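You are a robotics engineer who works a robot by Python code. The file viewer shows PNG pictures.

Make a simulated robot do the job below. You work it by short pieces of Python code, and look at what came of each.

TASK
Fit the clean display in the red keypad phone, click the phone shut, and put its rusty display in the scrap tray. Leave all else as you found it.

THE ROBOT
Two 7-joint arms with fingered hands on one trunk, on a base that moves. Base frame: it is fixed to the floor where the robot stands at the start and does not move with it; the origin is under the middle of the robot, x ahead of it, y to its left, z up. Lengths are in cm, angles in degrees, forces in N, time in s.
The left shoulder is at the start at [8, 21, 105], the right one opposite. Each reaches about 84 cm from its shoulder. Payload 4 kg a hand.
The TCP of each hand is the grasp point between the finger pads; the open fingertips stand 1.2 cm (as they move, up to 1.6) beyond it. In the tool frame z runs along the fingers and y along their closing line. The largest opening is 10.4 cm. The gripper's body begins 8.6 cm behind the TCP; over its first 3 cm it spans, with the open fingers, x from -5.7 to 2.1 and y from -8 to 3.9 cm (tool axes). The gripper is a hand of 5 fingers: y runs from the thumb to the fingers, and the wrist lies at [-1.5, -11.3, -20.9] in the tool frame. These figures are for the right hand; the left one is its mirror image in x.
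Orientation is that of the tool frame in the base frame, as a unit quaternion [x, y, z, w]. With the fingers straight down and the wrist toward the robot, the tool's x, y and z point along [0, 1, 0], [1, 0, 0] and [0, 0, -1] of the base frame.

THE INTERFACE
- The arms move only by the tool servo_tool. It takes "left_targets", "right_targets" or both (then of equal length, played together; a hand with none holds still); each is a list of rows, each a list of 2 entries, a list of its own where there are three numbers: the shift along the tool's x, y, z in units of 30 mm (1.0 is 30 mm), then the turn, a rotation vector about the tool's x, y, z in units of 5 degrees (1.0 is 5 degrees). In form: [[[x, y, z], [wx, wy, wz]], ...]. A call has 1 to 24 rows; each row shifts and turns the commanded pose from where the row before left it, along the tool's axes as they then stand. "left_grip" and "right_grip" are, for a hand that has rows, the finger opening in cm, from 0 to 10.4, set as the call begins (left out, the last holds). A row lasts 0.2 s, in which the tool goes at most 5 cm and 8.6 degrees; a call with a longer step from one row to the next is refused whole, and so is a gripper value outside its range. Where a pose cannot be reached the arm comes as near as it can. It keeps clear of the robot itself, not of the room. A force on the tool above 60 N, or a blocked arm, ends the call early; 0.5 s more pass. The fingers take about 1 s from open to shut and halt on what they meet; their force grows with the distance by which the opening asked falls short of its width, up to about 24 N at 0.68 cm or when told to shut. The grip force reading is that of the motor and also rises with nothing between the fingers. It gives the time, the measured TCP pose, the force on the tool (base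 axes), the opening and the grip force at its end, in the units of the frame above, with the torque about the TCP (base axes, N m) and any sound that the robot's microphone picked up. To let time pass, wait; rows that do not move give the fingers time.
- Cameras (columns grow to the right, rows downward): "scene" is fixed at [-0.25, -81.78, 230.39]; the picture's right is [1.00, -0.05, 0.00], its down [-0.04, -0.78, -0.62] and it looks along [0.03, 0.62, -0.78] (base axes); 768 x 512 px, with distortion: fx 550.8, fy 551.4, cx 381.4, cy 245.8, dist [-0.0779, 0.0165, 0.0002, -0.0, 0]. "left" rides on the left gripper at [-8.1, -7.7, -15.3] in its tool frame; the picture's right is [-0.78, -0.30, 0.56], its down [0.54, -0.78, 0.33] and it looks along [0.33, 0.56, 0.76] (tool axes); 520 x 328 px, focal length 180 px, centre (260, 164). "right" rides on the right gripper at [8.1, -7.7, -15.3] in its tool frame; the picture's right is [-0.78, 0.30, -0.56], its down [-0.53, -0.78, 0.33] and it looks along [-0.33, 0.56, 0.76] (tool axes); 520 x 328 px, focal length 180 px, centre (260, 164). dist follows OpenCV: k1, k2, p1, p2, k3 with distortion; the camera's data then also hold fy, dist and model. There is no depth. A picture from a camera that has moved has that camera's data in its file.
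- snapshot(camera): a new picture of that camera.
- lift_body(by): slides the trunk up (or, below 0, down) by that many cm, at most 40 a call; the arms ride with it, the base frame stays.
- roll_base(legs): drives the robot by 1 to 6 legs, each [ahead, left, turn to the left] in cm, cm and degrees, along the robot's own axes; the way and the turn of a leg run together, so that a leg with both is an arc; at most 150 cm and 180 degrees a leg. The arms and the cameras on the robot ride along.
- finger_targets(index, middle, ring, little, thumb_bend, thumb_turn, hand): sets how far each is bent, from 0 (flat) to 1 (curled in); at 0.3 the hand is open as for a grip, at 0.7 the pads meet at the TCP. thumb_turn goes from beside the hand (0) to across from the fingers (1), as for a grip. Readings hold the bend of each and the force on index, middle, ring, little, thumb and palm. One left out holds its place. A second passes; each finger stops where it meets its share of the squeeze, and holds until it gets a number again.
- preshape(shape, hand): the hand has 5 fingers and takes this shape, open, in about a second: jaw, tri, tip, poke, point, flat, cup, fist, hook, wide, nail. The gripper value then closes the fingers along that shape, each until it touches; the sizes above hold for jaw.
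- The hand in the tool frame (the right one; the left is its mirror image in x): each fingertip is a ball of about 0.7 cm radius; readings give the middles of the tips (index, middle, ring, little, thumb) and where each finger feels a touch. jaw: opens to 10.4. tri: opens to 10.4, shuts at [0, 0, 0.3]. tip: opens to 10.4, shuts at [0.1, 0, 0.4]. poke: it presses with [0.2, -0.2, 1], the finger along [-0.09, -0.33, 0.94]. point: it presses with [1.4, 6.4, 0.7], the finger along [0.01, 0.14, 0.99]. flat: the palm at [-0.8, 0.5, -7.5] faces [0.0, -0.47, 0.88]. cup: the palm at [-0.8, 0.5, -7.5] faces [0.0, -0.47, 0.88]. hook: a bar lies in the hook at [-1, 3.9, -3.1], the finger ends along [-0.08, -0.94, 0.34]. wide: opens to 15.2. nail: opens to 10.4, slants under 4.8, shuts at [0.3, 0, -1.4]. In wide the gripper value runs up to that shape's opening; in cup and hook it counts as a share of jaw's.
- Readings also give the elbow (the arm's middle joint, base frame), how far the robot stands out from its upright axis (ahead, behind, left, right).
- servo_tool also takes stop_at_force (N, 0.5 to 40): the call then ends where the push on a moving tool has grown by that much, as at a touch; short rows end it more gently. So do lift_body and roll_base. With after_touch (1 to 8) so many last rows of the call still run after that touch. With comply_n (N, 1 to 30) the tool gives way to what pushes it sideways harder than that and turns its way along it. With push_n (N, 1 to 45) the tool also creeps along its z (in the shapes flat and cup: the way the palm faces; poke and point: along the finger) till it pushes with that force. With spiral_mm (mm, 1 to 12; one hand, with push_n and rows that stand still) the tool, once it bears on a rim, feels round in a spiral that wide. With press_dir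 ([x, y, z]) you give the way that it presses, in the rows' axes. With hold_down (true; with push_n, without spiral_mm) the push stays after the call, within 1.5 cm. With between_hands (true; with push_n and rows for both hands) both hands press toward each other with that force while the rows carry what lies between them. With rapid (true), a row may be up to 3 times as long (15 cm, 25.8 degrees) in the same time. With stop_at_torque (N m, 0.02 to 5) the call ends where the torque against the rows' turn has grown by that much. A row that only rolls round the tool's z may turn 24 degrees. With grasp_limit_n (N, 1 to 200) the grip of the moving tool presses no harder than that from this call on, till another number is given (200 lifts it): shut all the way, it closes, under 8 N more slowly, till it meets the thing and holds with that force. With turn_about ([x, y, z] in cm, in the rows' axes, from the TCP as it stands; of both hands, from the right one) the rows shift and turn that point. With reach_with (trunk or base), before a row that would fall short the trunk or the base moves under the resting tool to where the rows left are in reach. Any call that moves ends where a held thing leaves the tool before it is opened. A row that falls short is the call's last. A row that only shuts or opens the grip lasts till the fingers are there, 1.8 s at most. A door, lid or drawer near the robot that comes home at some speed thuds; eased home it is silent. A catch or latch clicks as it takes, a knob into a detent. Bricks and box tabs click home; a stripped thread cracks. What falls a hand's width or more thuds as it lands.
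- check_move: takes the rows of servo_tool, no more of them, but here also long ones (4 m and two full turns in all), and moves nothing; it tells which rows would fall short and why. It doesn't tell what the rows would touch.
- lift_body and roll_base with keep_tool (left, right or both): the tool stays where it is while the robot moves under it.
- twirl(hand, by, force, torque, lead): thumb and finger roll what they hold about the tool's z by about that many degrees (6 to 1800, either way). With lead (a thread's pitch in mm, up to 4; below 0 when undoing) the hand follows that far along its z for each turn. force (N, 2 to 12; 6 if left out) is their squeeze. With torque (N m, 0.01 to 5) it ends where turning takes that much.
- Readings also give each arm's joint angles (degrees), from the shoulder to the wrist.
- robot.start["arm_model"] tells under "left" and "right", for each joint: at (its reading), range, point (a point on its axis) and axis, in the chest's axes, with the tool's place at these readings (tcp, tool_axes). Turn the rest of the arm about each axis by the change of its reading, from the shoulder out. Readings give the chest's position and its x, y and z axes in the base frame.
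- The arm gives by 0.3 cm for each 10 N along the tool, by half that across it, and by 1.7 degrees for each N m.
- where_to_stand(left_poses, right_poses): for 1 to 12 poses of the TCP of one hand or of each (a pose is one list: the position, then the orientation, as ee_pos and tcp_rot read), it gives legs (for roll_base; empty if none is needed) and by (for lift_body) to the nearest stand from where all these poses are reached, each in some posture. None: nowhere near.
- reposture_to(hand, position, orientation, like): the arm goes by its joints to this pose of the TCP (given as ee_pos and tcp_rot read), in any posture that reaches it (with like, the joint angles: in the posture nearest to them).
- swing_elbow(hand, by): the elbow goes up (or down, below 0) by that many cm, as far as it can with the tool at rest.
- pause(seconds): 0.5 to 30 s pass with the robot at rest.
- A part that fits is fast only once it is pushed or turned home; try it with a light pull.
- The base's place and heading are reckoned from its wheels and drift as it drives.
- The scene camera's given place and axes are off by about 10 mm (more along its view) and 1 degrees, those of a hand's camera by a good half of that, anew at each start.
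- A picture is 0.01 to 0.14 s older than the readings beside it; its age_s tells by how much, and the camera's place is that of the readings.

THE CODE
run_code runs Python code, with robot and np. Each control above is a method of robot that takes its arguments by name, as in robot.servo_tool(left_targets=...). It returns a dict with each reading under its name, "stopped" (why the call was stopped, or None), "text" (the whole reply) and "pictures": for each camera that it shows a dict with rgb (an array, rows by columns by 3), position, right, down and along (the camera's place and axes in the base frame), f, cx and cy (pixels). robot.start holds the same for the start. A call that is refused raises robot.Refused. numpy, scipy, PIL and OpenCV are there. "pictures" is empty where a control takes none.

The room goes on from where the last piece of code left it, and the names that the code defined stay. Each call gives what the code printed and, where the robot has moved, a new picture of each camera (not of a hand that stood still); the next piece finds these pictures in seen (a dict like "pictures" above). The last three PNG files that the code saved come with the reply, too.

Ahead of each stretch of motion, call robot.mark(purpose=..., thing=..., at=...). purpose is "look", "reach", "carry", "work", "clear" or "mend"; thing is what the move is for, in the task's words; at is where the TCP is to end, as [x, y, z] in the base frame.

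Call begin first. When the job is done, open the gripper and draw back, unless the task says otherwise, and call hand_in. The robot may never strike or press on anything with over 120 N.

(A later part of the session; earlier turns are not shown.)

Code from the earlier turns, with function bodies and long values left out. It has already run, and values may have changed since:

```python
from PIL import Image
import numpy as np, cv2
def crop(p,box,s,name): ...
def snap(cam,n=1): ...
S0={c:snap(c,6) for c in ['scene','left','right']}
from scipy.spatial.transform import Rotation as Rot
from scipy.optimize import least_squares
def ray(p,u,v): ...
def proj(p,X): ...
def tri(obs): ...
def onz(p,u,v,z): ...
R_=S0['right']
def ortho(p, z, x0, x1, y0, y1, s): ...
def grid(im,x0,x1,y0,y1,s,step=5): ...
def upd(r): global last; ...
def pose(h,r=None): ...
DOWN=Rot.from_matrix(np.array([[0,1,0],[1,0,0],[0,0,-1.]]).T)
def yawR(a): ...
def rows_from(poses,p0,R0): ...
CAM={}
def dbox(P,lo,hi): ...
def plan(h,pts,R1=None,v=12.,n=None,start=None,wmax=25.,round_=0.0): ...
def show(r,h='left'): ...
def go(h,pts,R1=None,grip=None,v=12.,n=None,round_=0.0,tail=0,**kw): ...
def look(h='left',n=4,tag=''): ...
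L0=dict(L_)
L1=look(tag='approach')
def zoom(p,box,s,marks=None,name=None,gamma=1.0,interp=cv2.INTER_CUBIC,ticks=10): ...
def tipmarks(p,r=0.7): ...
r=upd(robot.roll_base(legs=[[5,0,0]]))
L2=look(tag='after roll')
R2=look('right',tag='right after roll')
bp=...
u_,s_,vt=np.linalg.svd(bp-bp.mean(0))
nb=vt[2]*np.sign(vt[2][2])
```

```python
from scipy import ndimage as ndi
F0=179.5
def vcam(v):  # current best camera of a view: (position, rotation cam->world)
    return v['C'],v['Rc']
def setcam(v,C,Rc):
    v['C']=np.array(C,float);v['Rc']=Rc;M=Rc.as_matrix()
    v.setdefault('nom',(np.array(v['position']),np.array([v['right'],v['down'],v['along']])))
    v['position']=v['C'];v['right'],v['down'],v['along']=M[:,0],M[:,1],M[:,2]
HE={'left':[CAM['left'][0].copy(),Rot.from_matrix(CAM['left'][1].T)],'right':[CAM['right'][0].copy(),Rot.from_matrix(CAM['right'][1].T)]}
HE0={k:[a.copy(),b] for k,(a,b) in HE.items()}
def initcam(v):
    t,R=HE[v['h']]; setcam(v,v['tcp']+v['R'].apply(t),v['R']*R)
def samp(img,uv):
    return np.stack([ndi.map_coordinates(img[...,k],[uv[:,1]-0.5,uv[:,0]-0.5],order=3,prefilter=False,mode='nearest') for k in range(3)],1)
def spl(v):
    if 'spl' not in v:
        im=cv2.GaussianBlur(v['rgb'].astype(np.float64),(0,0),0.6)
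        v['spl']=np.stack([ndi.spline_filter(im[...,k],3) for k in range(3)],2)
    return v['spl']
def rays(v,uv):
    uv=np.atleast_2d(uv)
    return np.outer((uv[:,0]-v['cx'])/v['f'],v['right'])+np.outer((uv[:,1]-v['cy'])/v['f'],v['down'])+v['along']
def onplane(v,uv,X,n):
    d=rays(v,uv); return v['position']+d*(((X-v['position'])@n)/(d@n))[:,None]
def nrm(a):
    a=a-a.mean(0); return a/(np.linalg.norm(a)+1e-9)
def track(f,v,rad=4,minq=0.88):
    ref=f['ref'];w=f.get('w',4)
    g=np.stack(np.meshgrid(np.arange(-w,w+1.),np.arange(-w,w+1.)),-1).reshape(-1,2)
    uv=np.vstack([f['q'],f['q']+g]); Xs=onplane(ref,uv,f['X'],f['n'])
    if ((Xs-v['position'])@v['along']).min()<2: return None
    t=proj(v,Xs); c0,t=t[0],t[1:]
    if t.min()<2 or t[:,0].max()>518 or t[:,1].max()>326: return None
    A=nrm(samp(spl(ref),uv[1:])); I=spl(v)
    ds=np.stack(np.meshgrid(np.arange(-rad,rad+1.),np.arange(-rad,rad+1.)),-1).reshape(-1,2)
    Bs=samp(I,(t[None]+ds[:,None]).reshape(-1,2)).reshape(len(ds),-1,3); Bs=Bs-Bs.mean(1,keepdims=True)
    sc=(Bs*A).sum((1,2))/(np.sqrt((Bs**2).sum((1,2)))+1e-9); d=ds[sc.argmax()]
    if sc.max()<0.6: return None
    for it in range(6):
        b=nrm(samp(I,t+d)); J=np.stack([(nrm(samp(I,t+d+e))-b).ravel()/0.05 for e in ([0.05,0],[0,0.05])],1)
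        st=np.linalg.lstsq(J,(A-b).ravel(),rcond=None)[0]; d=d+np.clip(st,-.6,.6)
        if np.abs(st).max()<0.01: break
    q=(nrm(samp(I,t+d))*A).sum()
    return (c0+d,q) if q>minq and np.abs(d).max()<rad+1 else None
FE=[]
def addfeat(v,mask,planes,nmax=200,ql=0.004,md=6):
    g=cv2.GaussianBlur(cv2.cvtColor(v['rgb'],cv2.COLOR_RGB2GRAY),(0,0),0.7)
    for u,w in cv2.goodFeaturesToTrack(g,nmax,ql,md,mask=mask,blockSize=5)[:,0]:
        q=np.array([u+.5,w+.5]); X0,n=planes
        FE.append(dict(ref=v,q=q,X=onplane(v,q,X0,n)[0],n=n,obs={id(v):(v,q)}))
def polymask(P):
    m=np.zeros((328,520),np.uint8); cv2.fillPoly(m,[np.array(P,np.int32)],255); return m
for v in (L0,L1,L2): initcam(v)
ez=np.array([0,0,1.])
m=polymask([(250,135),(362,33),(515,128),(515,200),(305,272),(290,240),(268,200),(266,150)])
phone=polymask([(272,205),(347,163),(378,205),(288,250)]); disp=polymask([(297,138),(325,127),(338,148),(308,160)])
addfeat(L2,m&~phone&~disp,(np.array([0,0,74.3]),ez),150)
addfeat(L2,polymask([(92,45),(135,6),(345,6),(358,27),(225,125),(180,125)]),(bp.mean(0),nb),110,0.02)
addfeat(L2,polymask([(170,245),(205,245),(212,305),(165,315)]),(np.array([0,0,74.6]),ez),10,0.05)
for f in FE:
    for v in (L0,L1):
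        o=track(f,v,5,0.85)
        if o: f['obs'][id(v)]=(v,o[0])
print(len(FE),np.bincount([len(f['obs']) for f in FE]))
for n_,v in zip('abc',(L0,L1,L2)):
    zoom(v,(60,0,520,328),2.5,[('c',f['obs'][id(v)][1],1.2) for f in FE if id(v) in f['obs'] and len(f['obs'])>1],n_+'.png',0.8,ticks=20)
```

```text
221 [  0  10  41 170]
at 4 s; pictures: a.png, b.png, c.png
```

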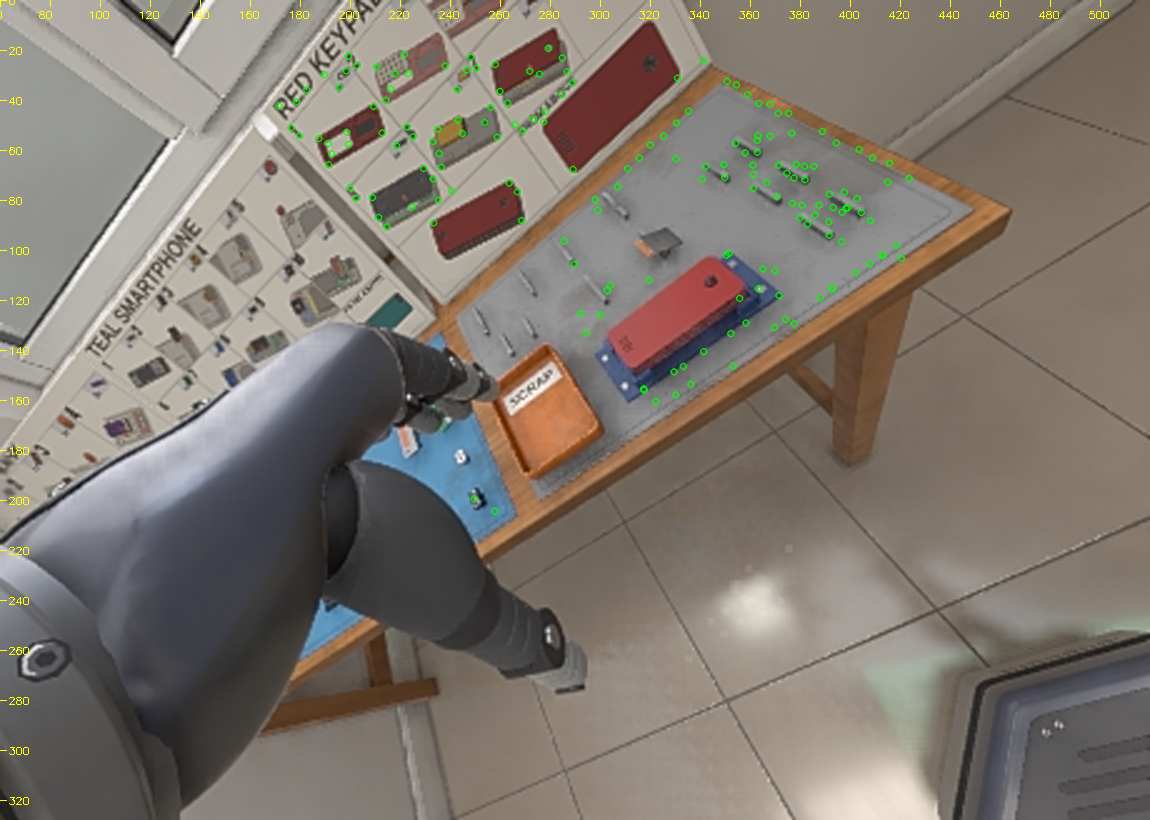

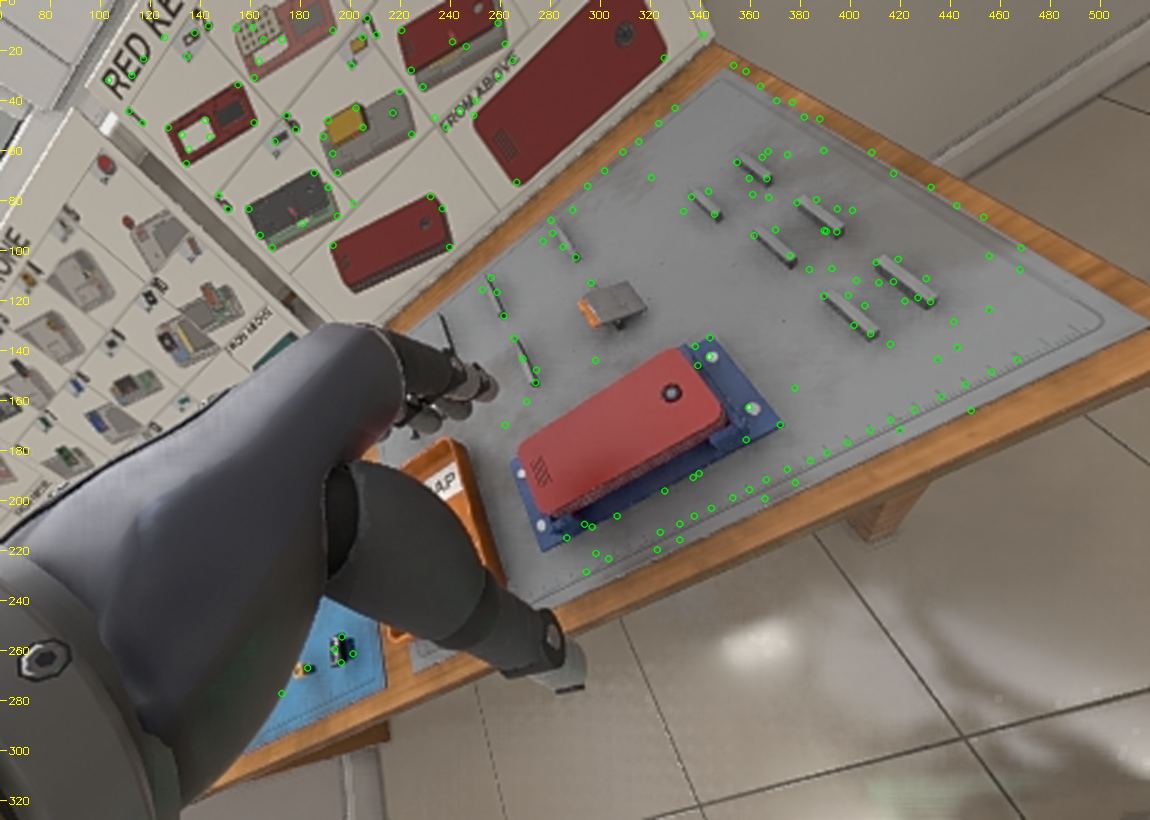

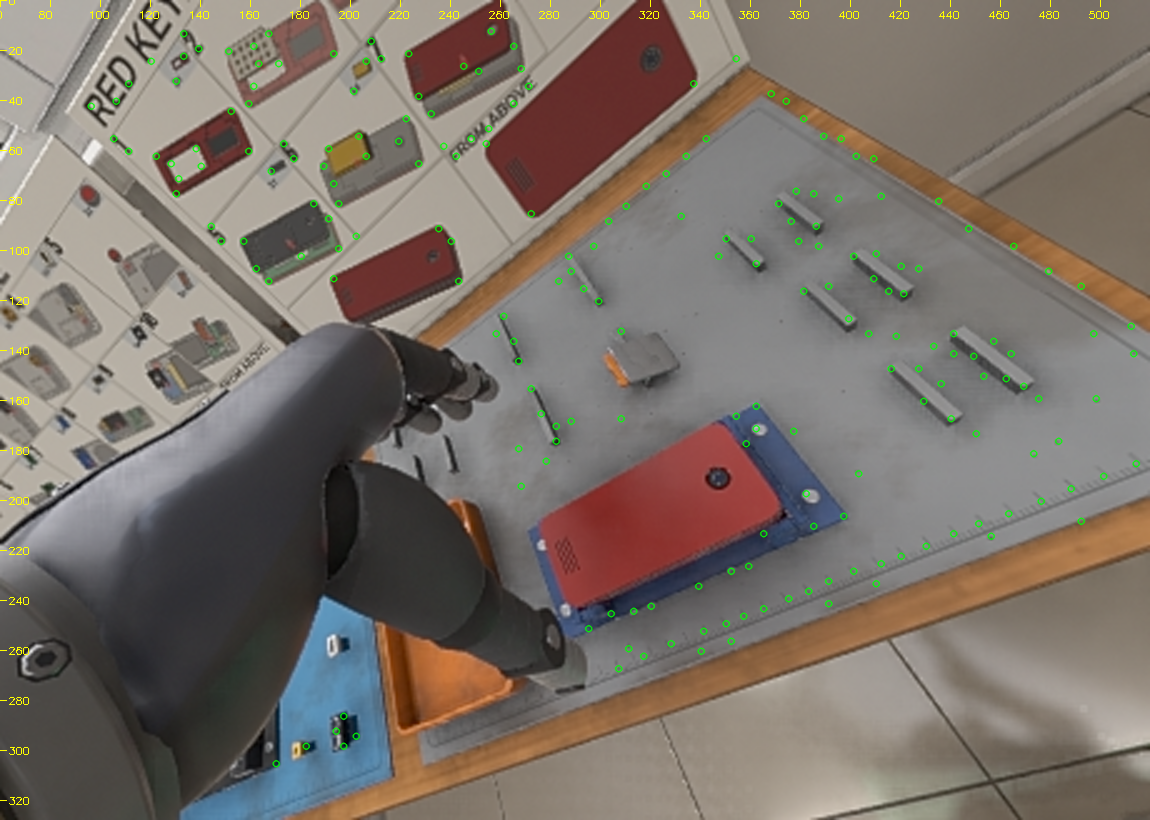

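```python
def track(f,v,rad=4,minq=0.85):
    ref=f['ref'];w=f.get('w',5)
    g=np.stack(np.meshgrid(np.arange(-w,w+1.),np.arange(-w,w+1.)),-1).reshape(-1,2)
    uv=np.vstack([f['q'],f['q']+g]); Xs=onplane(ref,uv,f['X'],f['n'])
    if ((Xs-v['position'])@v['along']).min()<2: return None
    t=proj(v,Xs); c0,t=t[0],t[1:]
    if t.min()<2 or t[:,0].max()>518 or t[:,1].max()>326: return None
    if 'occ' in v and v['occ'][t[:,1].astype(int),t[:,0].astype(int)].any(): return None
    A=nrm(samp(spl(ref),uv[1:])); I=spl(v)
    ds=np.stack(np.meshgrid(np.arange(-rad,rad+1.),np.arange(-rad,rad+1.)),-1).reshape(-1,2)
    Bs=samp(I,(t[None]+ds[:,None]).reshape(-1,2)).reshape(len(ds),-1,3); Bs=Bs-Bs.mean(1,keepdims=True)
    sc=(Bs*A).sum((1,2))/(np.sqrt((Bs**2).sum((1,2)))+1e-9)-0.004*(ds**2).sum(1)*(4/rad)**2*0.5; d=ds[sc.argmax()]
    if sc.max()<0.55: return None
    for it in range(8):
        b=nrm(samp(I,t+d)); J=np.stack([(nrm(samp(I,t+d+e))-b).ravel()/0.05 for e in ([0.05,0],[0,0.05])],1)
        st=np.linalg.solve(J.T@J+2e-3*np.eye(2),J.T@(A-b).ravel()); d=d+np.clip(st,-.6,.6)
        if np.abs(st).max()<0.01: break
    q=(nrm(samp(I,t+d))*A).sum()
    if q<minq or np.abs(d).max()>rad+1: return None
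    ev,V=np.linalg.eigh(J.T@J); var=2*(1-q)/25/np.maximum(ev,1e-6)+0.06**2
    if ev[0]<0.12*ev[1]: var[0]=9.
    return c0+d,(V/np.sqrt(var)).T
PL={'mat':np.array([74.3]),'board':np.array([nb[0]/nb[2],nb[1]/nb[2],0.])}
B0=bp.mean(0)
def plane_of(f,PLx=None,z=None):
    PLx=PLx or PL
    if f['k']=='mat': return np.array([0,0,PLx['mat'][0]]),ez
    if f['k']=='board':
        b=PLx['board']; n=np.array([b[0],b[1],1.]); n/=np.linalg.norm(n); return B0+n*b[2],n
    return np.array([0,0,f['z'] if z is None else z]),ez
def refresh():
    for f in FE:
        X0,n=plane_of(f); f['n']=n; f['X']=onplane(f['ref'],f['q'],X0,n)[0]
FE=[]
def addpts(v,qs,k,w=5,z=None):
    for q in qs: FE.append(dict(ref=v,q=np.array(q,float),k=k,w=w,z=z,obs={}))
def corners(v,mask,nmax,ql,md):
    g=cv2.GaussianBlur(cv2.cvtColor(v['rgb'],cv2.COLOR_RGB2GRAY),(0,0),1.0)
    return cv2.goodFeaturesToTrack(g,nmax,ql,md,mask=mask,blockSize=7)[:,0]+.5
addpts(L2,corners(L2,polymask([(95,45),(135,8),(345,8),(355,25),(225,122),(180,122)]),60,0.02,9),'board',6)
addpts(L2,[(u,272-(u-300)*0.405) for u in np.arange(312,510,12.)],'mat',4)   # ruler line
addpts(L2,[(372.4,128.5),(338.6,125.3),(397.3,156.5),(403,188.3),(320.6,165.3),(307.6,184.4),(456.5,215.3),(311.7,258),(483,176.8),(330.5,76.5),(312.5,99.3)],'mat',3)
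addpts(L2,[(364.5,44),(335,62),(310,81),(285,100),(262,118),(400,62),(440,88),(480,114)],'z',5,74.3)
addpts(L2,[(363.8,171.7),(384.3,198.4),(286.3,244)],'z',4,74.5)
addpts(L2,[(362.8,162.5),(397.5,206.5),(330,237.5),(360,224.5),(380,183)],'z',3,74.5)
addpts(L2,[(387,90.5),(373,80),(364,105.5),(352,94.5),(422,116.5),(404.5,102.5),(399.5,129),(384.5,115.5),(469,153.5),(444,133.5),(441,166.5),(419,147.5),(299.5,120),(267,143.5),(282,176.5)],'z',4,74.7)
addpts(L2,[(347.2,191.2),(287,222)],'z',6,77.)
for f in FE[-2:]: f['temp']=True
refresh()
VS=[L0,L1,L2]
def trackall(v,rad=3,temp=False):
    k=0
    for f in FE:
        if f['ref'] is v or (f.get('temp') and not temp): continue
        o=track(f,v,rad)
        if o: f['obs'][id(v)]=(v,)+o;k+=1
        else: f['obs'].pop(id(v),None)
    return k
TIPOBS=[]  # (tool point, pixel, sigma)
def BA(VS,verbose=True):
    zf=[f for f in FE if f['k']=='z']; nv=len(VS); vi={id(v):i for i,v in enumerate(VS)}
    for i,f in enumerate(zf): f['zi']=i
    O=[(j,vi[id(f['ref'])],vi[k],o[1],o[2]) for j,f in enumerate(FE) for k,o in f['obs'].items() if k in vi]
    oj,orf,ov=[np.array([o[k] for o in O]) for k in range(3)]; ouv=np.array([o[3] for o in O]); oW=np.array([o[4] for o in O])
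    fq=np.array([np.r_[(f['q']-[260,164])/F0,1] for f in FE]); fr=np.array([vi[id(f['ref'])] for f in FE])
    km=np.array([f['k']=='mat' for f in FE]);kb=np.array([f['k']=='board' for f in FE]);kz=np.array([f['k']=='z' for f in FE])
    Rv0=Rot.concatenate([v['Rc'] for v in VS]); z0=np.array([f['z'] for f in zf])
    Rt=Rot.concatenate([v['R'] for v in VS]); Pt=np.array([v['tcp'] for v in VS]); sg=np.array([v.get('sig',1.) for v in VS])[:,None]
    t0,Rh0=HE0['left']
    x0=np.r_[np.array([np.r_[v['C'],0,0,0] for v in VS]).ravel(),HE['left'][0],(Rh0.inv()*HE['left'][1]).as_rotvec(),PL['mat'],PL['board'],z0]
    def unpack(x):
        a=x[:6*nv].reshape(nv,6); return a[:,:3],Rv0*Rot.from_rotvec(a[:,3:]),x[6*nv:6*nv+3],x[6*nv+3:6*nv+6],x[6*nv+6],x[6*nv+7:6*nv+10],x[6*nv+10:]
    def res(x,split=False):
        C,Rv,t,rh,zm,b,zz=unpack(x); M=Rv.as_matrix(); Rh=Rh0*Rot.from_rotvec(rh)
        n=np.tile(ez,(len(FE),1)); dd=np.full(len(FE),zm); dd[kz]=zz
        nb_=np.r_[b[:2],1];nb_/=np.linalg.norm(nb_); n[kb]=nb_; dd[kb]=B0@nb_+b[2]
        d=np.einsum('nij,nj->ni',M[fr],fq); X=C[fr]+d*((dd-(C[fr]*n).sum(1))/(d*n).sum(1))[:,None]
        Y=np.einsum('nji,nj->ni',M[ov],X[oj]-C[ov]); e=Y[:,:2]/Y[:,2:]*F0+[260,164]-ouv
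        r1=np.einsum('nij,nj->ni',oW,e); m=np.linalg.norm(r1,axis=1,keepdims=True)+1e-9
        rr=r1/m*np.sqrt(np.log1p((m/2)**2))*2
        Rtt=Rv*Rh.inv(); ep=(C-Rtt.apply(t)-Pt); er=np.degrees((Rtt*Rt.inv()).as_rotvec())
        r4=[]
        for Xt,uv,s in TIPOBS:
            y=Rh.inv().apply(Xt-t); r4+=list((y[:2]/y[2]*F0+[260,164]-uv)/s)
        if split: return m,ep,er,np.array(r4)
        return np.r_[rr.ravel(),(ep/0.1/sg).ravel(),(er/0.2/sg).ravel(),(t-t0)/0.6,np.degrees(rh)/0.6,(zz-z0)/1.0,r4]
    s=least_squares(res,x0,x_scale='jac',max_nfev=40)
    C,Rv,t,rh,zm,b,zz=unpack(s.x)
    for i,v in enumerate(VS): setcam(v,C[i],Rv[i])
    HE['left']=[t.copy(),Rh0*Rot.from_rotvec(rh)]; PL['mat']=np.array([zm]);PL['board']=b.copy()
    for f,z in zip(zf,zz): f['z']=z
    refresh()
    if verbose:
        m,ep,er,r4=res(s.x,True); cov=np.sqrt(np.diag(np.linalg.inv(s.jac.T@s.jac)))
        print('n',len(O),'median',np.median(m).round(2),'dt',(t-t0).round(2),'+-',cov[6*nv:6*nv+3].round(2),'drot',np.degrees(rh).round(2),'+-',np.degrees(cov[6*nv+3:6*nv+6]).round(2),'zm',round(zm,2),cov[6*nv+6].round(2))
        if verbose>1:
            for v,a,b_ in zip(VS,ep,er): print('  ',v['tag'],a.round(2),b_.round(2))
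            print('tips',r4.round(1))
for it in range(3):
    print([trackall(v,5 if it==0 else 2,True) for v in (L0,L1)]); BA(VS,2 if it==2 else 1)
print([(tuple(f['q']),f['X'].round(2)) for f in FE if f['k']=='z'])
```

```text
[89, 102]
n 191 median 0.66 dt [-0.1   0.01  0.24] +- [0.59 0.59 0.25] drot [ 0.69 -0.14  0.09] +- [0.28 0.2  0.29] zm 74.16 0.18
[90, 101]
n 191 median 0.54 dt [-0.09  0.02  0.21] +- [0.59 0.59 0.24] drot [ 0.68 -0.15  0.09] +- [0.28 0.2  0.28] zm 74.18 0.18
[90, 101]
n 191 median 0.54 dt [-0.09  0.02  0.19] +- [0.59 0.59 0.24] drot [ 0.69 -0.16  0.1 ] +- [0.28 0.2  0.28] zm 74.2 0.18
   start [-0.04 -0.   -0.01] [ 0.03 -0.09 -0.01]
   approach [ 0.08 -0.04 -0.08] [-0.06  0.09  0.01]
   after roll [-0.04  0.05  0.09] [ 0.02 -0.08 -0.05]
tips []
[((np.float64(364.5), np.float64(44.0)), array([85.46, -0.29, 74.13])), ((np.float64(335.0), np.float64(62.0)), array([86.01,  4.7 , 74.3 ])), ((np.float64(310.0), np.float64(81.0)), array([85.94,  9.82, 74.24])), ((np.float64(285.0), np.float64(100.0)), array([85.56, 15.53, 74.45])), ((np.float64(262.0), np.float64(118.0)), array([85.48, 21.5 , 74.27])), ((np.float64(400.0), np.float64(62.0)), array([77.99, -1.27, 74.03])), ((np.float64(440.0), np.float64(88.0)), array([70.82, -1.36, 74.41])), ((np.float64(480.0), np.float64(114.0)), array([65.99, -1.97, 73.7 ])), ((np.float64(363.8), np.float64(171.7)), array([65.32, 10.91, 74.76])), ((np.float64(384.3), np.float64(198.4)), array([61.41, 10.69, 74.79])), ((np.float64(286.3), np.float64(244.0)), array([60.65, 24.65, 74.5 ])), ((np.float64(362.8), np.float64(162.5)), array([66.56, 10.38, 74.56])), ((np.float64(397.5), np.float64(206.5)), array([60.19, 10.  , 74.27])), ((np.float64(330.0), np.float64(237.5)), array([59.55, 18.52, 74.24])), ((np.float64(360.0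), np.float64(224.5)), array([59.77, 14.5 , 74.29])), ((np.float64(380.0), np.float64(183.0)), array([63.29, 10.1 , 74.47])), ((np.float64(387.0), np.float64(90.5)), array([74.3 ,  2.71, 74.83])), ((np.float64(373.0), np.float64(80.0)), array([77.15,  2.98, 74.95])), ((np.float64(364.0), np.float64(105.5)), array([74.08,  6.01, 74.92])), ((np.float64(352.0), np.float64(94.5)), array([76.92,  6.25, 75.03])), ((np.float64(422.0), np.float64(116.5)), array([68.36,  2.25, 74.87])), ((np.float64(404.5), np.float64(102.5)), array([71.19,  2.41, 74.94])), ((np.float64(399.5), np.float64(129.0)), array([68.26,  4.82, 74.88])), ((np.float64(384.5), np.float64(115.5)), array([70.92,  5.03, 75.  ])), ((np.float64(469.0), np.float64(153.5)), array([62.38,  1.9 , 74.82])), ((np.float64(444.0), np.float64(133.5)), array([65.31,  2.09, 74.93])), ((np.float64(441.0), np.float64(166.5)), array([62.25,  4.44, 74.84])), ((np.float64(419.0), np.float64(147.5)), array([65.11,  4.68, 74.84])), ((np.float64(299.5), np.float64(120.0)), array([78.6 , 14.86, 74.9 ])), ((np.float64(267.0), np.float64(143.5)), array([78.53, 22.29, 74.49])), ((np.float64(282.0), np.float64(176.5)), array([70.48, 21.63, 74.75])), ((np.float64(347.2), np.float64(191.2)), array([63.18, 13.72, 77.32])), ((np.float64(287.0), np.float64(222.0)), array([62.77, 22.38, 77.04]))]
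at 4 s; pictures: none, as the robot has not moved
```

```python
def rrect(W,L,r,step=0.25):
    P=[];N=[]
    for sx,sy,a0 in [(1,1,0),(-1,1,90),(-1,-1,180),(1,-1,270)]:
        c_=np.array([sx*(W/2-r),sy*(L/2-r)])
        for a in np.radians(a0+np.array([15,45,75.])):
            n=np.array([np.cos(a),np.sin(a)]);P.append(c_+r*n);N.append(n)
        n=np.array([np.cos(np.radians(a0+90)),np.sin(np.radians(a0+90))]).round(); t=np.array([-n[1],n[0]])
        ln=(W if n[0]==0 else L)-2*r; k=8 if n[0]==0 else 20
        for s in np.linspace(0,ln,k): P.append(c_+r*n+t*s);N.append(n)
    return np.array(P),np.array(N)
def place2(P,c,yaw,z=0.):
    R=Rot.from_euler('z',yaw,degrees=True); return R.apply(np.c_[P,np.full(len(P),z)])+c
def edges(v,X,Nw,fn,rad=2.5,sign=0,thr=3.):
    uv=proj(v,X); tt=proj(v,X+0.05*np.cross(ez,Nw))-uv; n=np.c_[tt[:,1],-tt[:,0]]; n/=np.linalg.norm(n,axis=1,keepdims=True)
    n*=np.sign(((proj(v,X+0.05*Nw)-uv)*n).sum(1))[:,None]
    s=np.arange(-rad,rad+.01,0.1); tg=np.c_[-n[:,1],n[:,0]]
    pr=sum(samp(spl(v),(uv[:,None]+s[None,:,None]*n[:,None]+k*tg[:,None]).reshape(-1,2)) for k in(-1,0,1))/3
    g=np.gradient(fn(pr).reshape(len(X),-1),0.1,axis=1); g=np.abs(g) if sign==0 else g*sign
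    k=g.argmax(1); ok=(k>0)&(k<len(s)-1)&(g.max(1)>thr)&(uv.min(1)>3)&(uv[:,0]<517)&(uv[:,1]<325)
    if 'occ' in v: ok&=~v['occ'][np.clip(uv[:,1],0,327).astype(int),np.clip(uv[:,0],0,519).astype(int)]
    return uv+s[k,None]*n,n,ok
red=lambda p:p[:,0]-0.5*(p[:,1]+p[:,2])
lum=lambda p:p@np.array([.3,.5,.2])
redc=lambda p:p[:,0]
def fitcover(views,x0,r=0.65):
    x=np.array(x0,float)
    for rad in (3,2,1.5):
        E=[]
        P,N=rrect(x[4],x[5],r)
        for v in views:
            X=place2(P,x[:3],x[3]);Nw=place2(N,np.zeros(3),x[3]); facing=((v['position']-X)*Nw).sum(1)>0
            a=edges(v,X,Nw,red,rad,-1);b=edges(v,X,Nw,redc,rad,-1)
            E.append((v,np.where(facing[:,None],b[0],a[0]),a[1],np.where(facing,b[2],a[2])))
        def res(x):
            X=place2(rrect(x[4],x[5],r)[0],x[:3],x[3]); return np.concatenate([((proj(v,X)-e)*n).sum(1)[ok] for v,e,n,ok in E])
        s=least_squares(res,x,loss='cauchy',f_scale=0.2);x=s.x
    print(x.round(2),'med',np.median(np.abs(s.fun)).round(2),len(s.fun)); return x
cv_=fitcover([L0,L1,L2],[62.9,17.7,77.1,4,4.8,11.2])
def sideview(v,c,yaw,xoff,s=80,zr=(-3,0.6),yr=(7,-7)):
    ys=np.arange(yr[0],yr[1],-1/s);zs=np.arange(zr[1],zr[0],-1/s);Y,Z=np.meshgrid(ys,zs)
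    X=Rot.from_euler('z',yaw,degrees=True).apply(np.c_[np.full(Y.size,xoff),Y.ravel(),Z.ravel()])+c
    uv=proj(v,X).reshape(Y.shape+(2,)).astype(np.float32)
    im=cv2.remap(v['rgb'],uv[...,0]-.5,uv[...,1]-.5,cv2.INTER_CUBIC); im=(255*(im/255.)**0.6).astype(np.uint8)
    for z in np.arange(np.ceil(zr[0]*2)/2,zr[1],0.5):
        r=int((zr[1]-z)*s);cv2.line(im,(0,r),(25,r),(255,255,0),1);cv2.putText(im,'%.1f'%z,(28,r+4),0,0.4,(255,255,0),1)
    return im
Image.fromarray(np.vstack([sideview(v,cv_[:3],cv_[3],-cv_[4]/2) for v in (L0,L1,L2)])).save('a.png')
zoom(L1,(260,128,380,226),10,[('l',proj(L1,place2(rrect(cv_[4],cv_[5],.65)[0],cv_[:3],cv_[3])),True)],'b.png',0.7);
```

```text
[62.95 17.71 77.3   3.32  5.01 11.25] med 0.11 199
at 4 s; pictures: a.png, b.png
```

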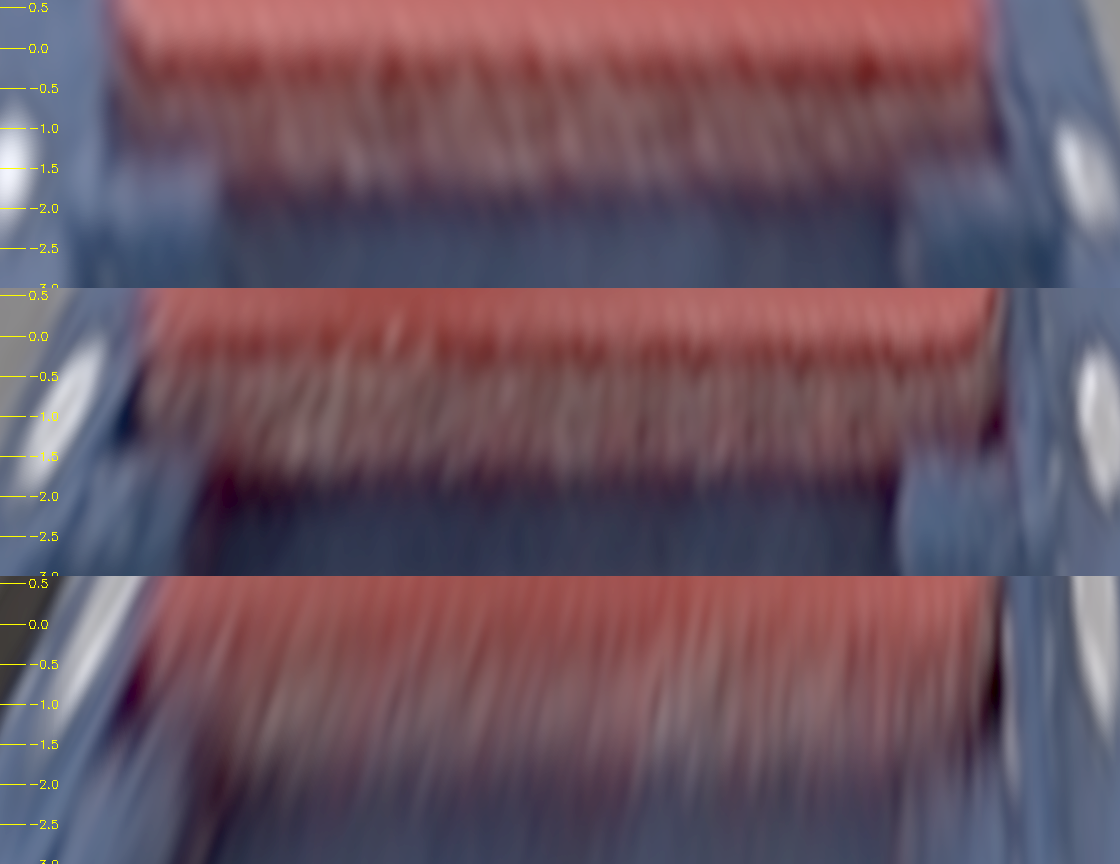

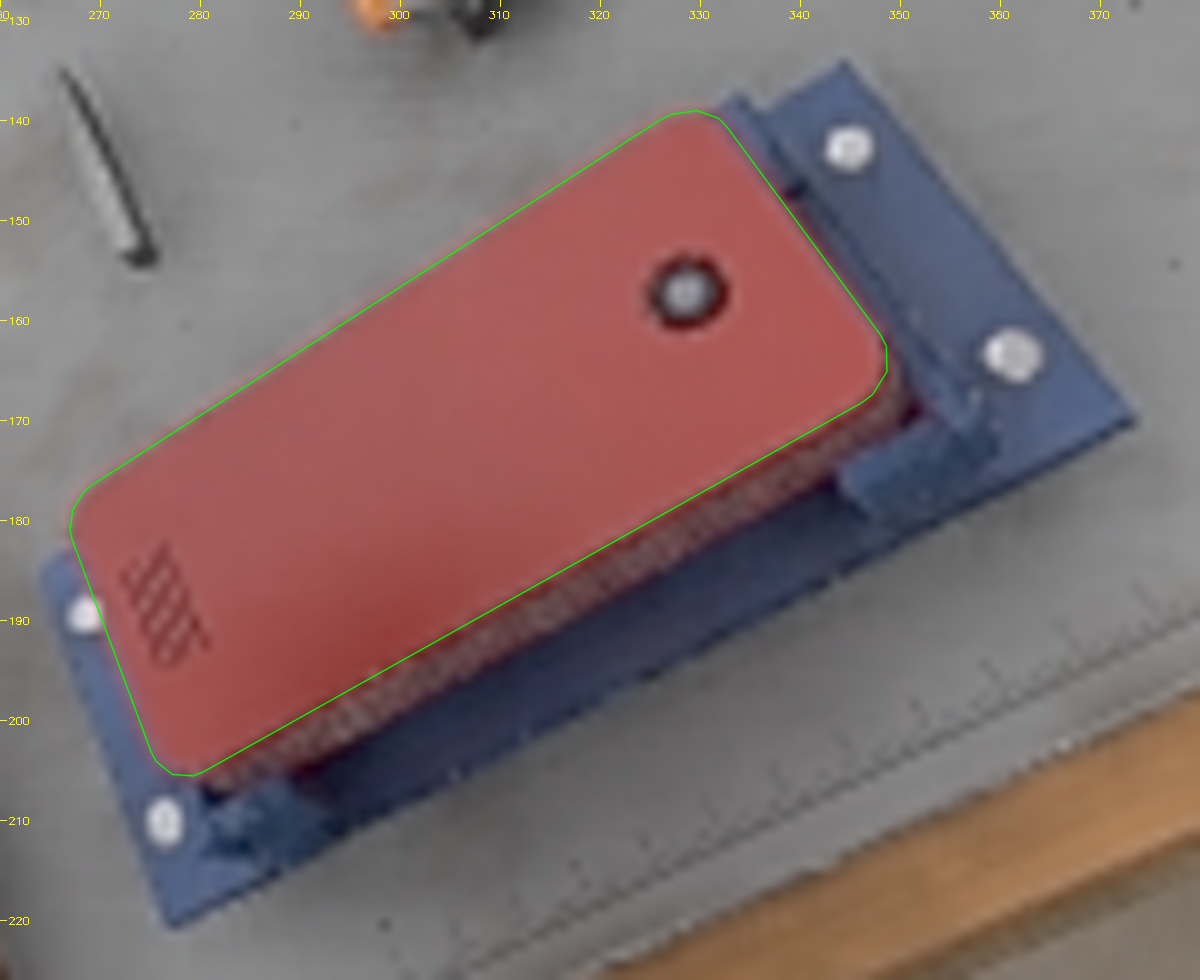

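```python
robot.mark(purpose='reach',thing='back cover of the red keypad phone',at=[62.95,17.7,79.5])
r=upd(robot.preshape(shape='nail',hand='left')); show(r); print(r['left_fingertips'],r['left_bend'])
L3=look(tag='nail open'); initcam(L3)
zoom(L3,(190,110,330,300),6,tipmarks(L3),'a.png',0.6);
R3=look('right',6); initcam(R3)
zoom(R3,(0,0,200,160),6,None,'b.png',0.6);
```

```text
t 5.1 stop None | pos [63.78 21.38 85.19] rot [ 0.   -0.32  3.81] F [0.3, 0.2, 0.4] T [-0.01, 0.02, 0.04] gap 9.8 gf 0.1 ff [0.0, 0.0, 0.0, 0.1, 0.0, 0.0]
[[-0.01, 5.86, 0.23], [0.9, -0.42, -4.52], [2.59, -0.68, -5.17], [3.66, -0.9, -5.63], [-0.01, -5.88, 0.2]] [0.31, 0.92, 0.93, 0.92, 0.3, 0.97]
at 8 s; pictures: scene, left, a.png, b.png
```

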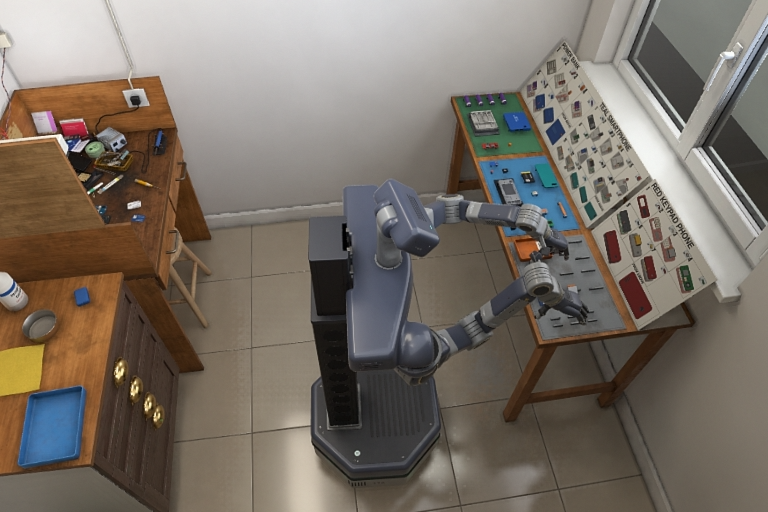

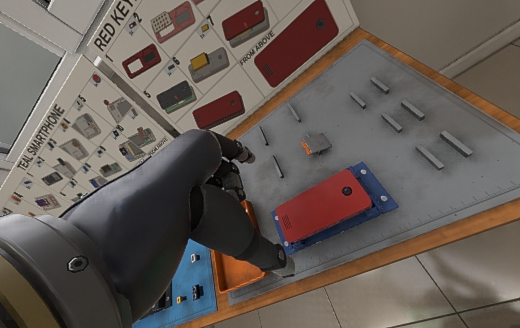

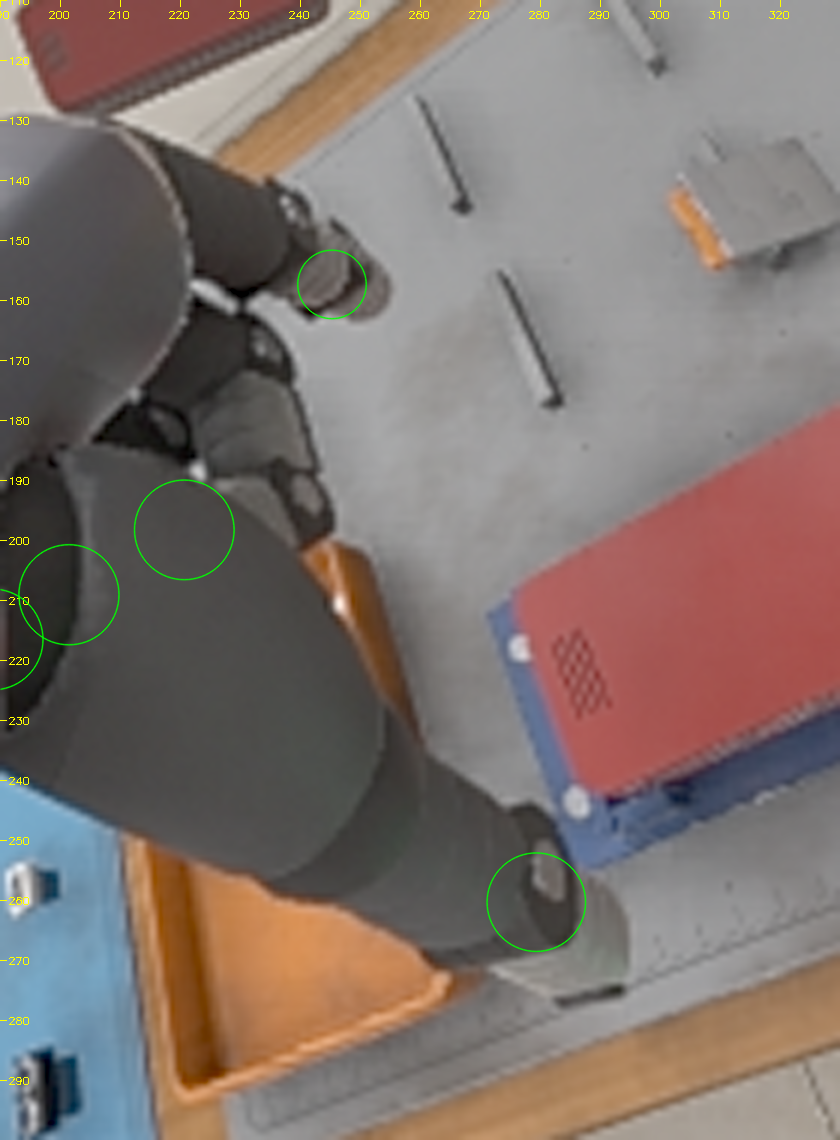

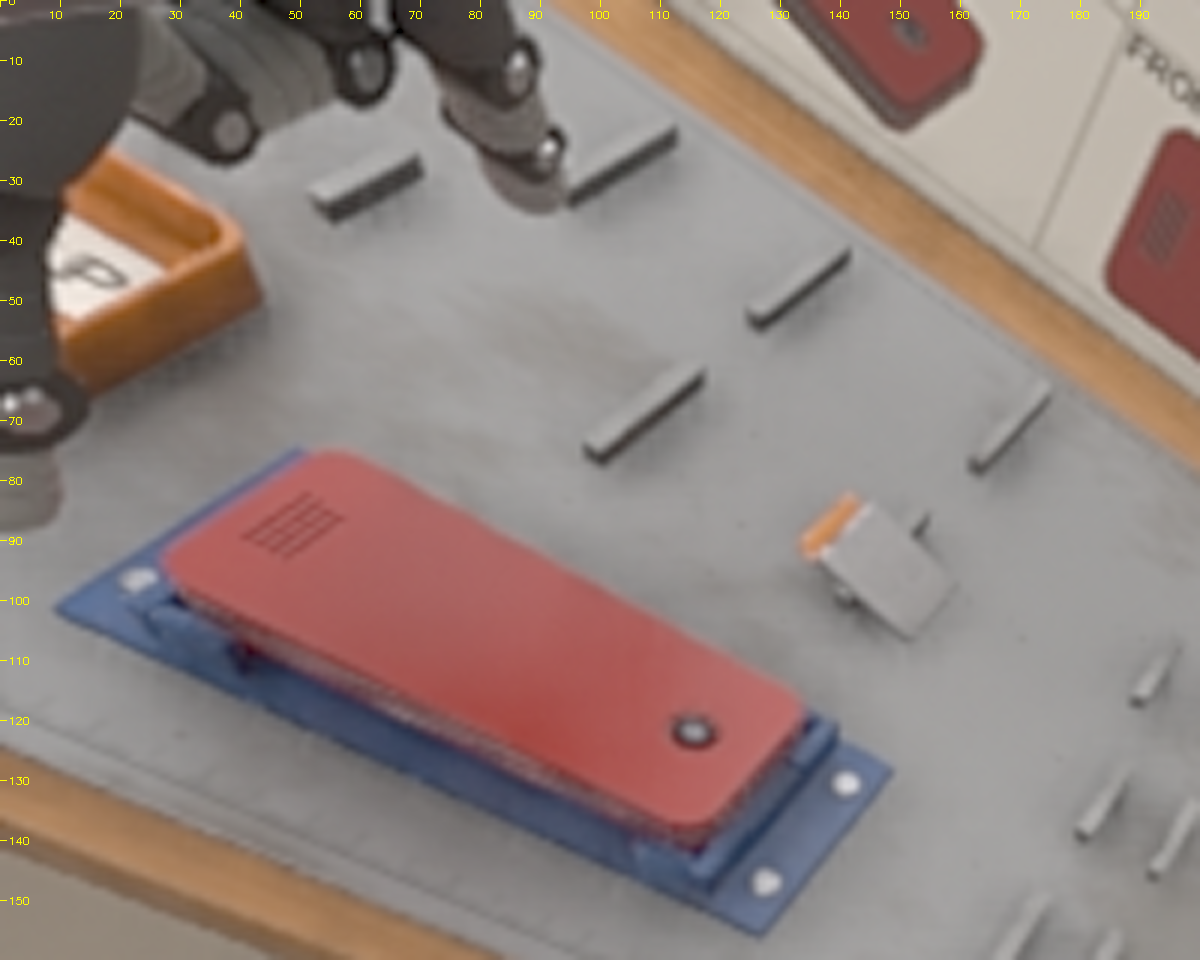

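```python
def pnp(v,verbose=True):
    O=[(f['X'],)+f['obs'][id(v)][1:] for f in FE if id(v) in f['obs']]
    X=np.array([o[0] for o in O]);uv=np.array([o[1] for o in O]);W=np.array([o[2] for o in O]);R0=v['Rc']
    def res(x):
        Y=(R0*Rot.from_rotvec(x[3:])).inv().apply(X-x[:3]); return np.einsum('nij,nj->ni',W,Y[:,:2]/Y[:,2:]*F0+[260,164]-uv).ravel()
    s=least_squares(res,np.r_[v['C'],0,0,0],loss='cauchy',f_scale=2.)
    setcam(v,s.x[:3],R0*Rot.from_rotvec(s.x[3:]))
    if verbose: print(v['tag'],'n',len(O),'med',np.median(np.abs(s.fun)).round(2),'C',v['C'].round(2),'sd',np.sqrt(np.diag(np.linalg.inv(s.jac.T@s.jac)))[:3].round(3))
def reg(v,rads=(6,2,2),temp=False,verbose=True):
    for i,rad in enumerate(rads): trackall(v,rad,temp); pnp(v,verbose and i==len(rads)-1)
def vis_tcp(v):
    t,Rh=HE[v['h']]; R=v['Rc']*Rh.inv(); return v['C']-R.apply(t),R
reg(L3,(3,2),True); print(L2['C'])
reg(R3,(9,4,2,2),True); print(R3['nom'][0], np.degrees((R3['Rc']*Rot.from_matrix(R3['nom'][1].T).inv()).as_rotvec()))
def wtips(v):
    p,R=vis_tcp(v); return p+R.apply(v['tips'])
def ballmarks(v,X,r=0.7,col=(0,255,0)):
    X=np.atleast_2d(X);M=[]
    for x in X:
        d=x-v['position'];d/=np.linalg.norm(d);a=np.cross(d,[1,0,0.]);a/=np.linalg.norm(a);b=np.cross(d,a);t=np.linspace(0,2*np.pi,40)
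        M.append(('l',proj(v,x+r*(np.outer(np.cos(t),a)+np.outer(np.sin(t),b))),True,col))
    return M
zoom(R3,(0,0,160,120),7,ballmarks(R3,wtips(L3)[[0,4]]),'a.png',0.6)
q=dict(R0_:=R_); q['tcp'],q['R']=pose('right',robot.start); q['tips']=np.array(robot.start['right_fingertips'])
q1=dict(S0['left']); q1['tcp'],q1['R']=pose('left',robot.start); q1['tips']=np.array(robot.start['left_fingertips'])
Image.fromarray(np.hstack([zoom(q,(215,130,305,285),7,tipmarks(q),None,0.6)[:,::-1],zoom(q1,(215,130,305,285),7,tipmarks(q1),None,0.6)])).save('b.png')
```

```text
nail open n 110 med 0.28 C [ 56.63  12.5  100.11] sd [0.004 0.005 0.006]
[ 56.68935508  12.53433871 100.06684428]
 n 48 med 0.69 C [ 48.83   2.12 109.96] sd [0.037 0.054 0.065]
[ 49.24   2.95 110.28] [ 0.02834115  0.20182078 -0.9123832 ]
at 8 s; pictures: a.png, b.png
```

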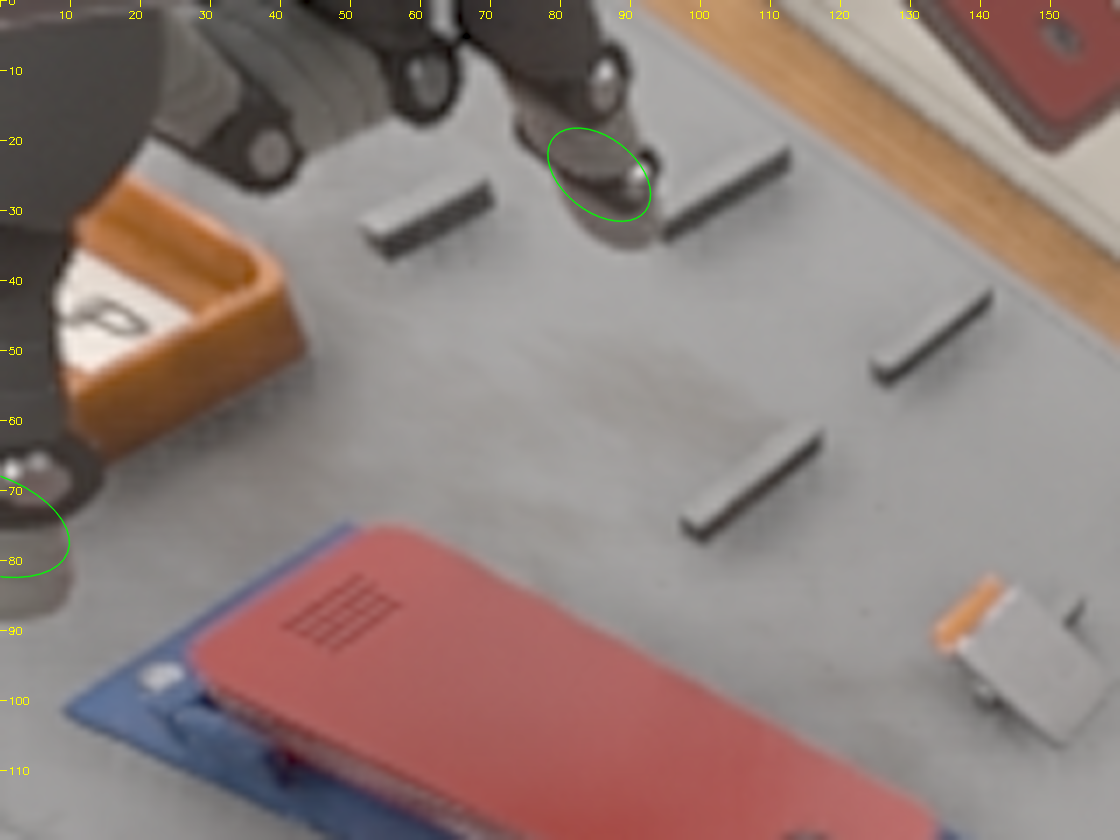

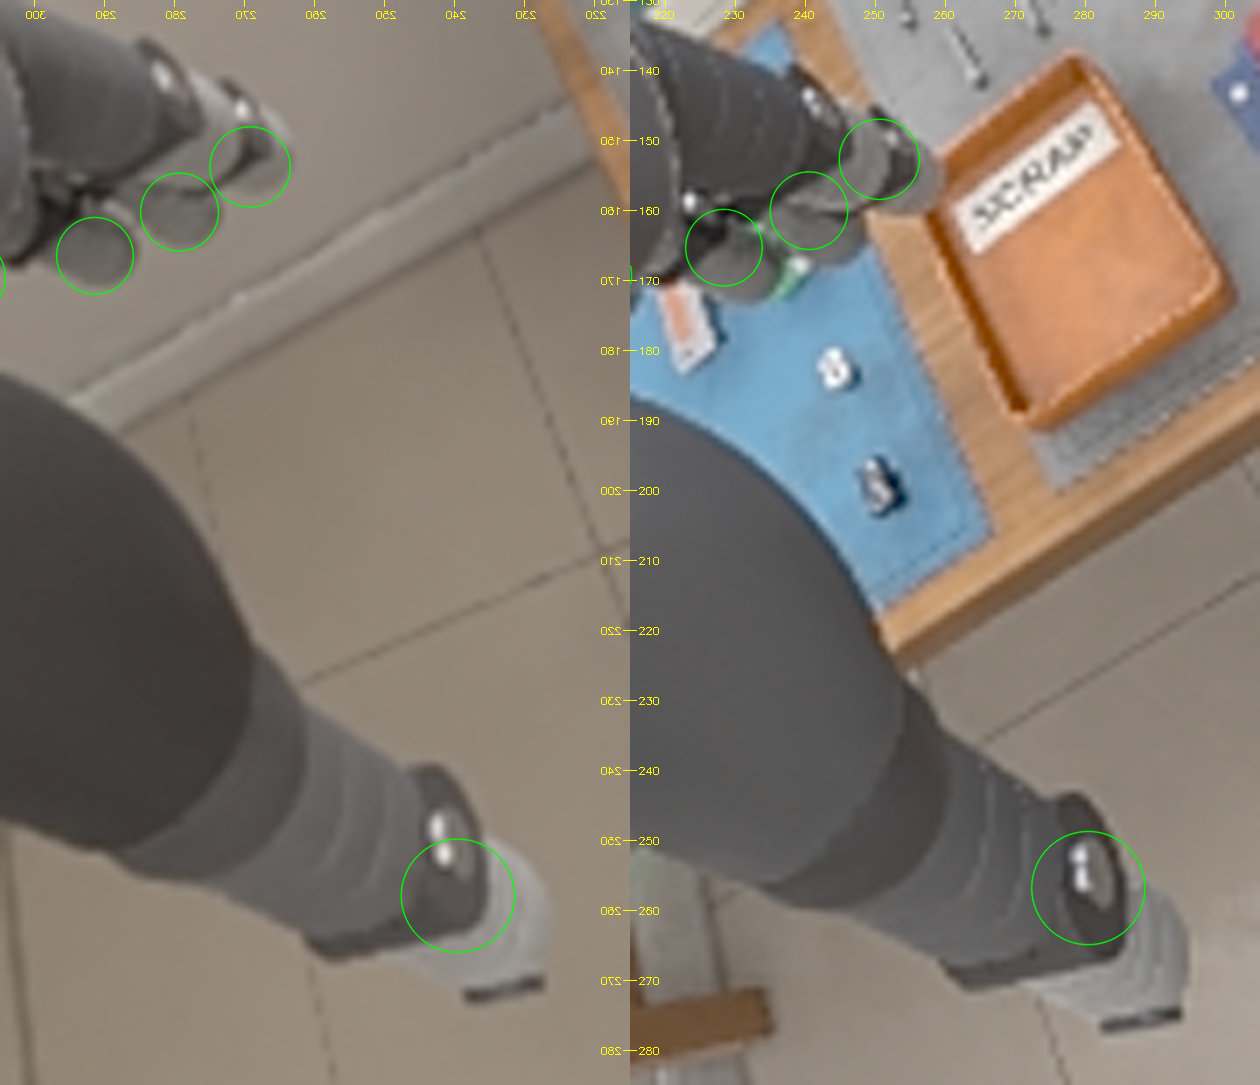

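```python
print(vis_tcp(L3)[0],(vis_tcp(L3)[1]*DOWN.inv()).as_rotvec(degrees=True))
CMD=list(vis_tcp(L3))
def mv(pts,R1=None,grip=None,v=12.,n=None,round_=0.0,tail=0,wmax=25.,**kw):
    global CMD
    R1=CMD[1] if R1 is None else R1
    rows=plan('left',pts,R1,v,n,start=tuple(CMD),round_=round_,wmax=wmax)+[[[0,0,0],[0,0,0]]]*tail
    a={'left_targets':rows}
    if grip is not None: a['left_grip']=grip
    r=upd(robot.servo_tool(**a,**kw)); CMD=[np.array(pts[-1],float),R1]; show(r)
    print('   cmd',CMD[0].round(2),'read-cmd',(np.array(r['left_ee_pos'])-CMD[0]).round(2),'tips',r['left_fingertips'][0],r['left_fingertips'][4]); return r
def handmask(v,extra=None):
    m=polymask([(0,180),(60,205),(150,150),(185,125),(215,125),(245,140),(262,160),(275,200),(298,255),(298,282),(265,280),(195,245),(140,328),(0,328)])>0
    v['occ']=m
def see(tag,n=4,temp=False,right=False,add=True):
    v=look('left',n,tag); initcam(v); handmask(v); reg(v,(5,2,2),temp); v['cmd']=list(CMD)
    if add: VS.append(v)
    p,R=vis_tcp(v); print('   vis tcp',p.round(2),'vis-cmd',(p-CMD[0]).round(2),'rot',(R*DOWN.inv()).as_rotvec(degrees=True).round(2))
    return v
def seeR(tag,n=6,temp=False):
    v=look('right',n,tag); setcam(v,R3['C'],R3['Rc']); reg(v,(2,2),temp); return v
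robot.mark(purpose='reach',thing='back cover of the red keypad phone',at=[62.95,17.7,80])
mv([(62.95,17.7,80)],yawR(3.3),grip=6.8,v=6)
L4=see('over cover',temp=True); R4=seeR('r over cover',temp=True)
zoom(L4,(220,130,360,270),8,ballmarks(L4,wtips(L4)[[0,4]]),'a.png',0.6)
zoom(R4,(10,30,160,160),8,ballmarks(R4,wtips(L4)[[0,4]]),'b.png',0.6);
```

```text
[63.87131516 21.22160945 85.07500027] [-0.03822934 -0.22099053  3.83641093]
t 10.4 stop None | pos [62.85 17.72 80.03] rot [ 0.   -0.16  3.24] F [-0.9, -0.1, 0.9] T [-0.03, -0.01, -0.02] gap 6.85 gf 0.0 ff [0.1, 0.0, 0.0, 0.0, 0.1, 0.0]
   > left joints allow a turn about the tool's z of: [140.0, -130.0]
   cmd [62.95 17.7  80.  ] read-cmd [-0.1   0.02  0.03] tips [-0.03, 4.07, 0.09] [0.24, -4.2, -0.07]
over cover n 92 med 0.36 C [55.64  9.1  95.03] sd [0.004 0.004 0.008]
   vis tcp [62.93 17.74 79.97] vis-cmd [-0.02  0.04 -0.03] rot [-0.08 -0.09  3.31]
r over cover n 44 med 0.62 C [ 48.87   2.06 110.01] sd [0.039 0.058 0.064]
at 10 s; pictures: scene, left, a.png, b.png
```

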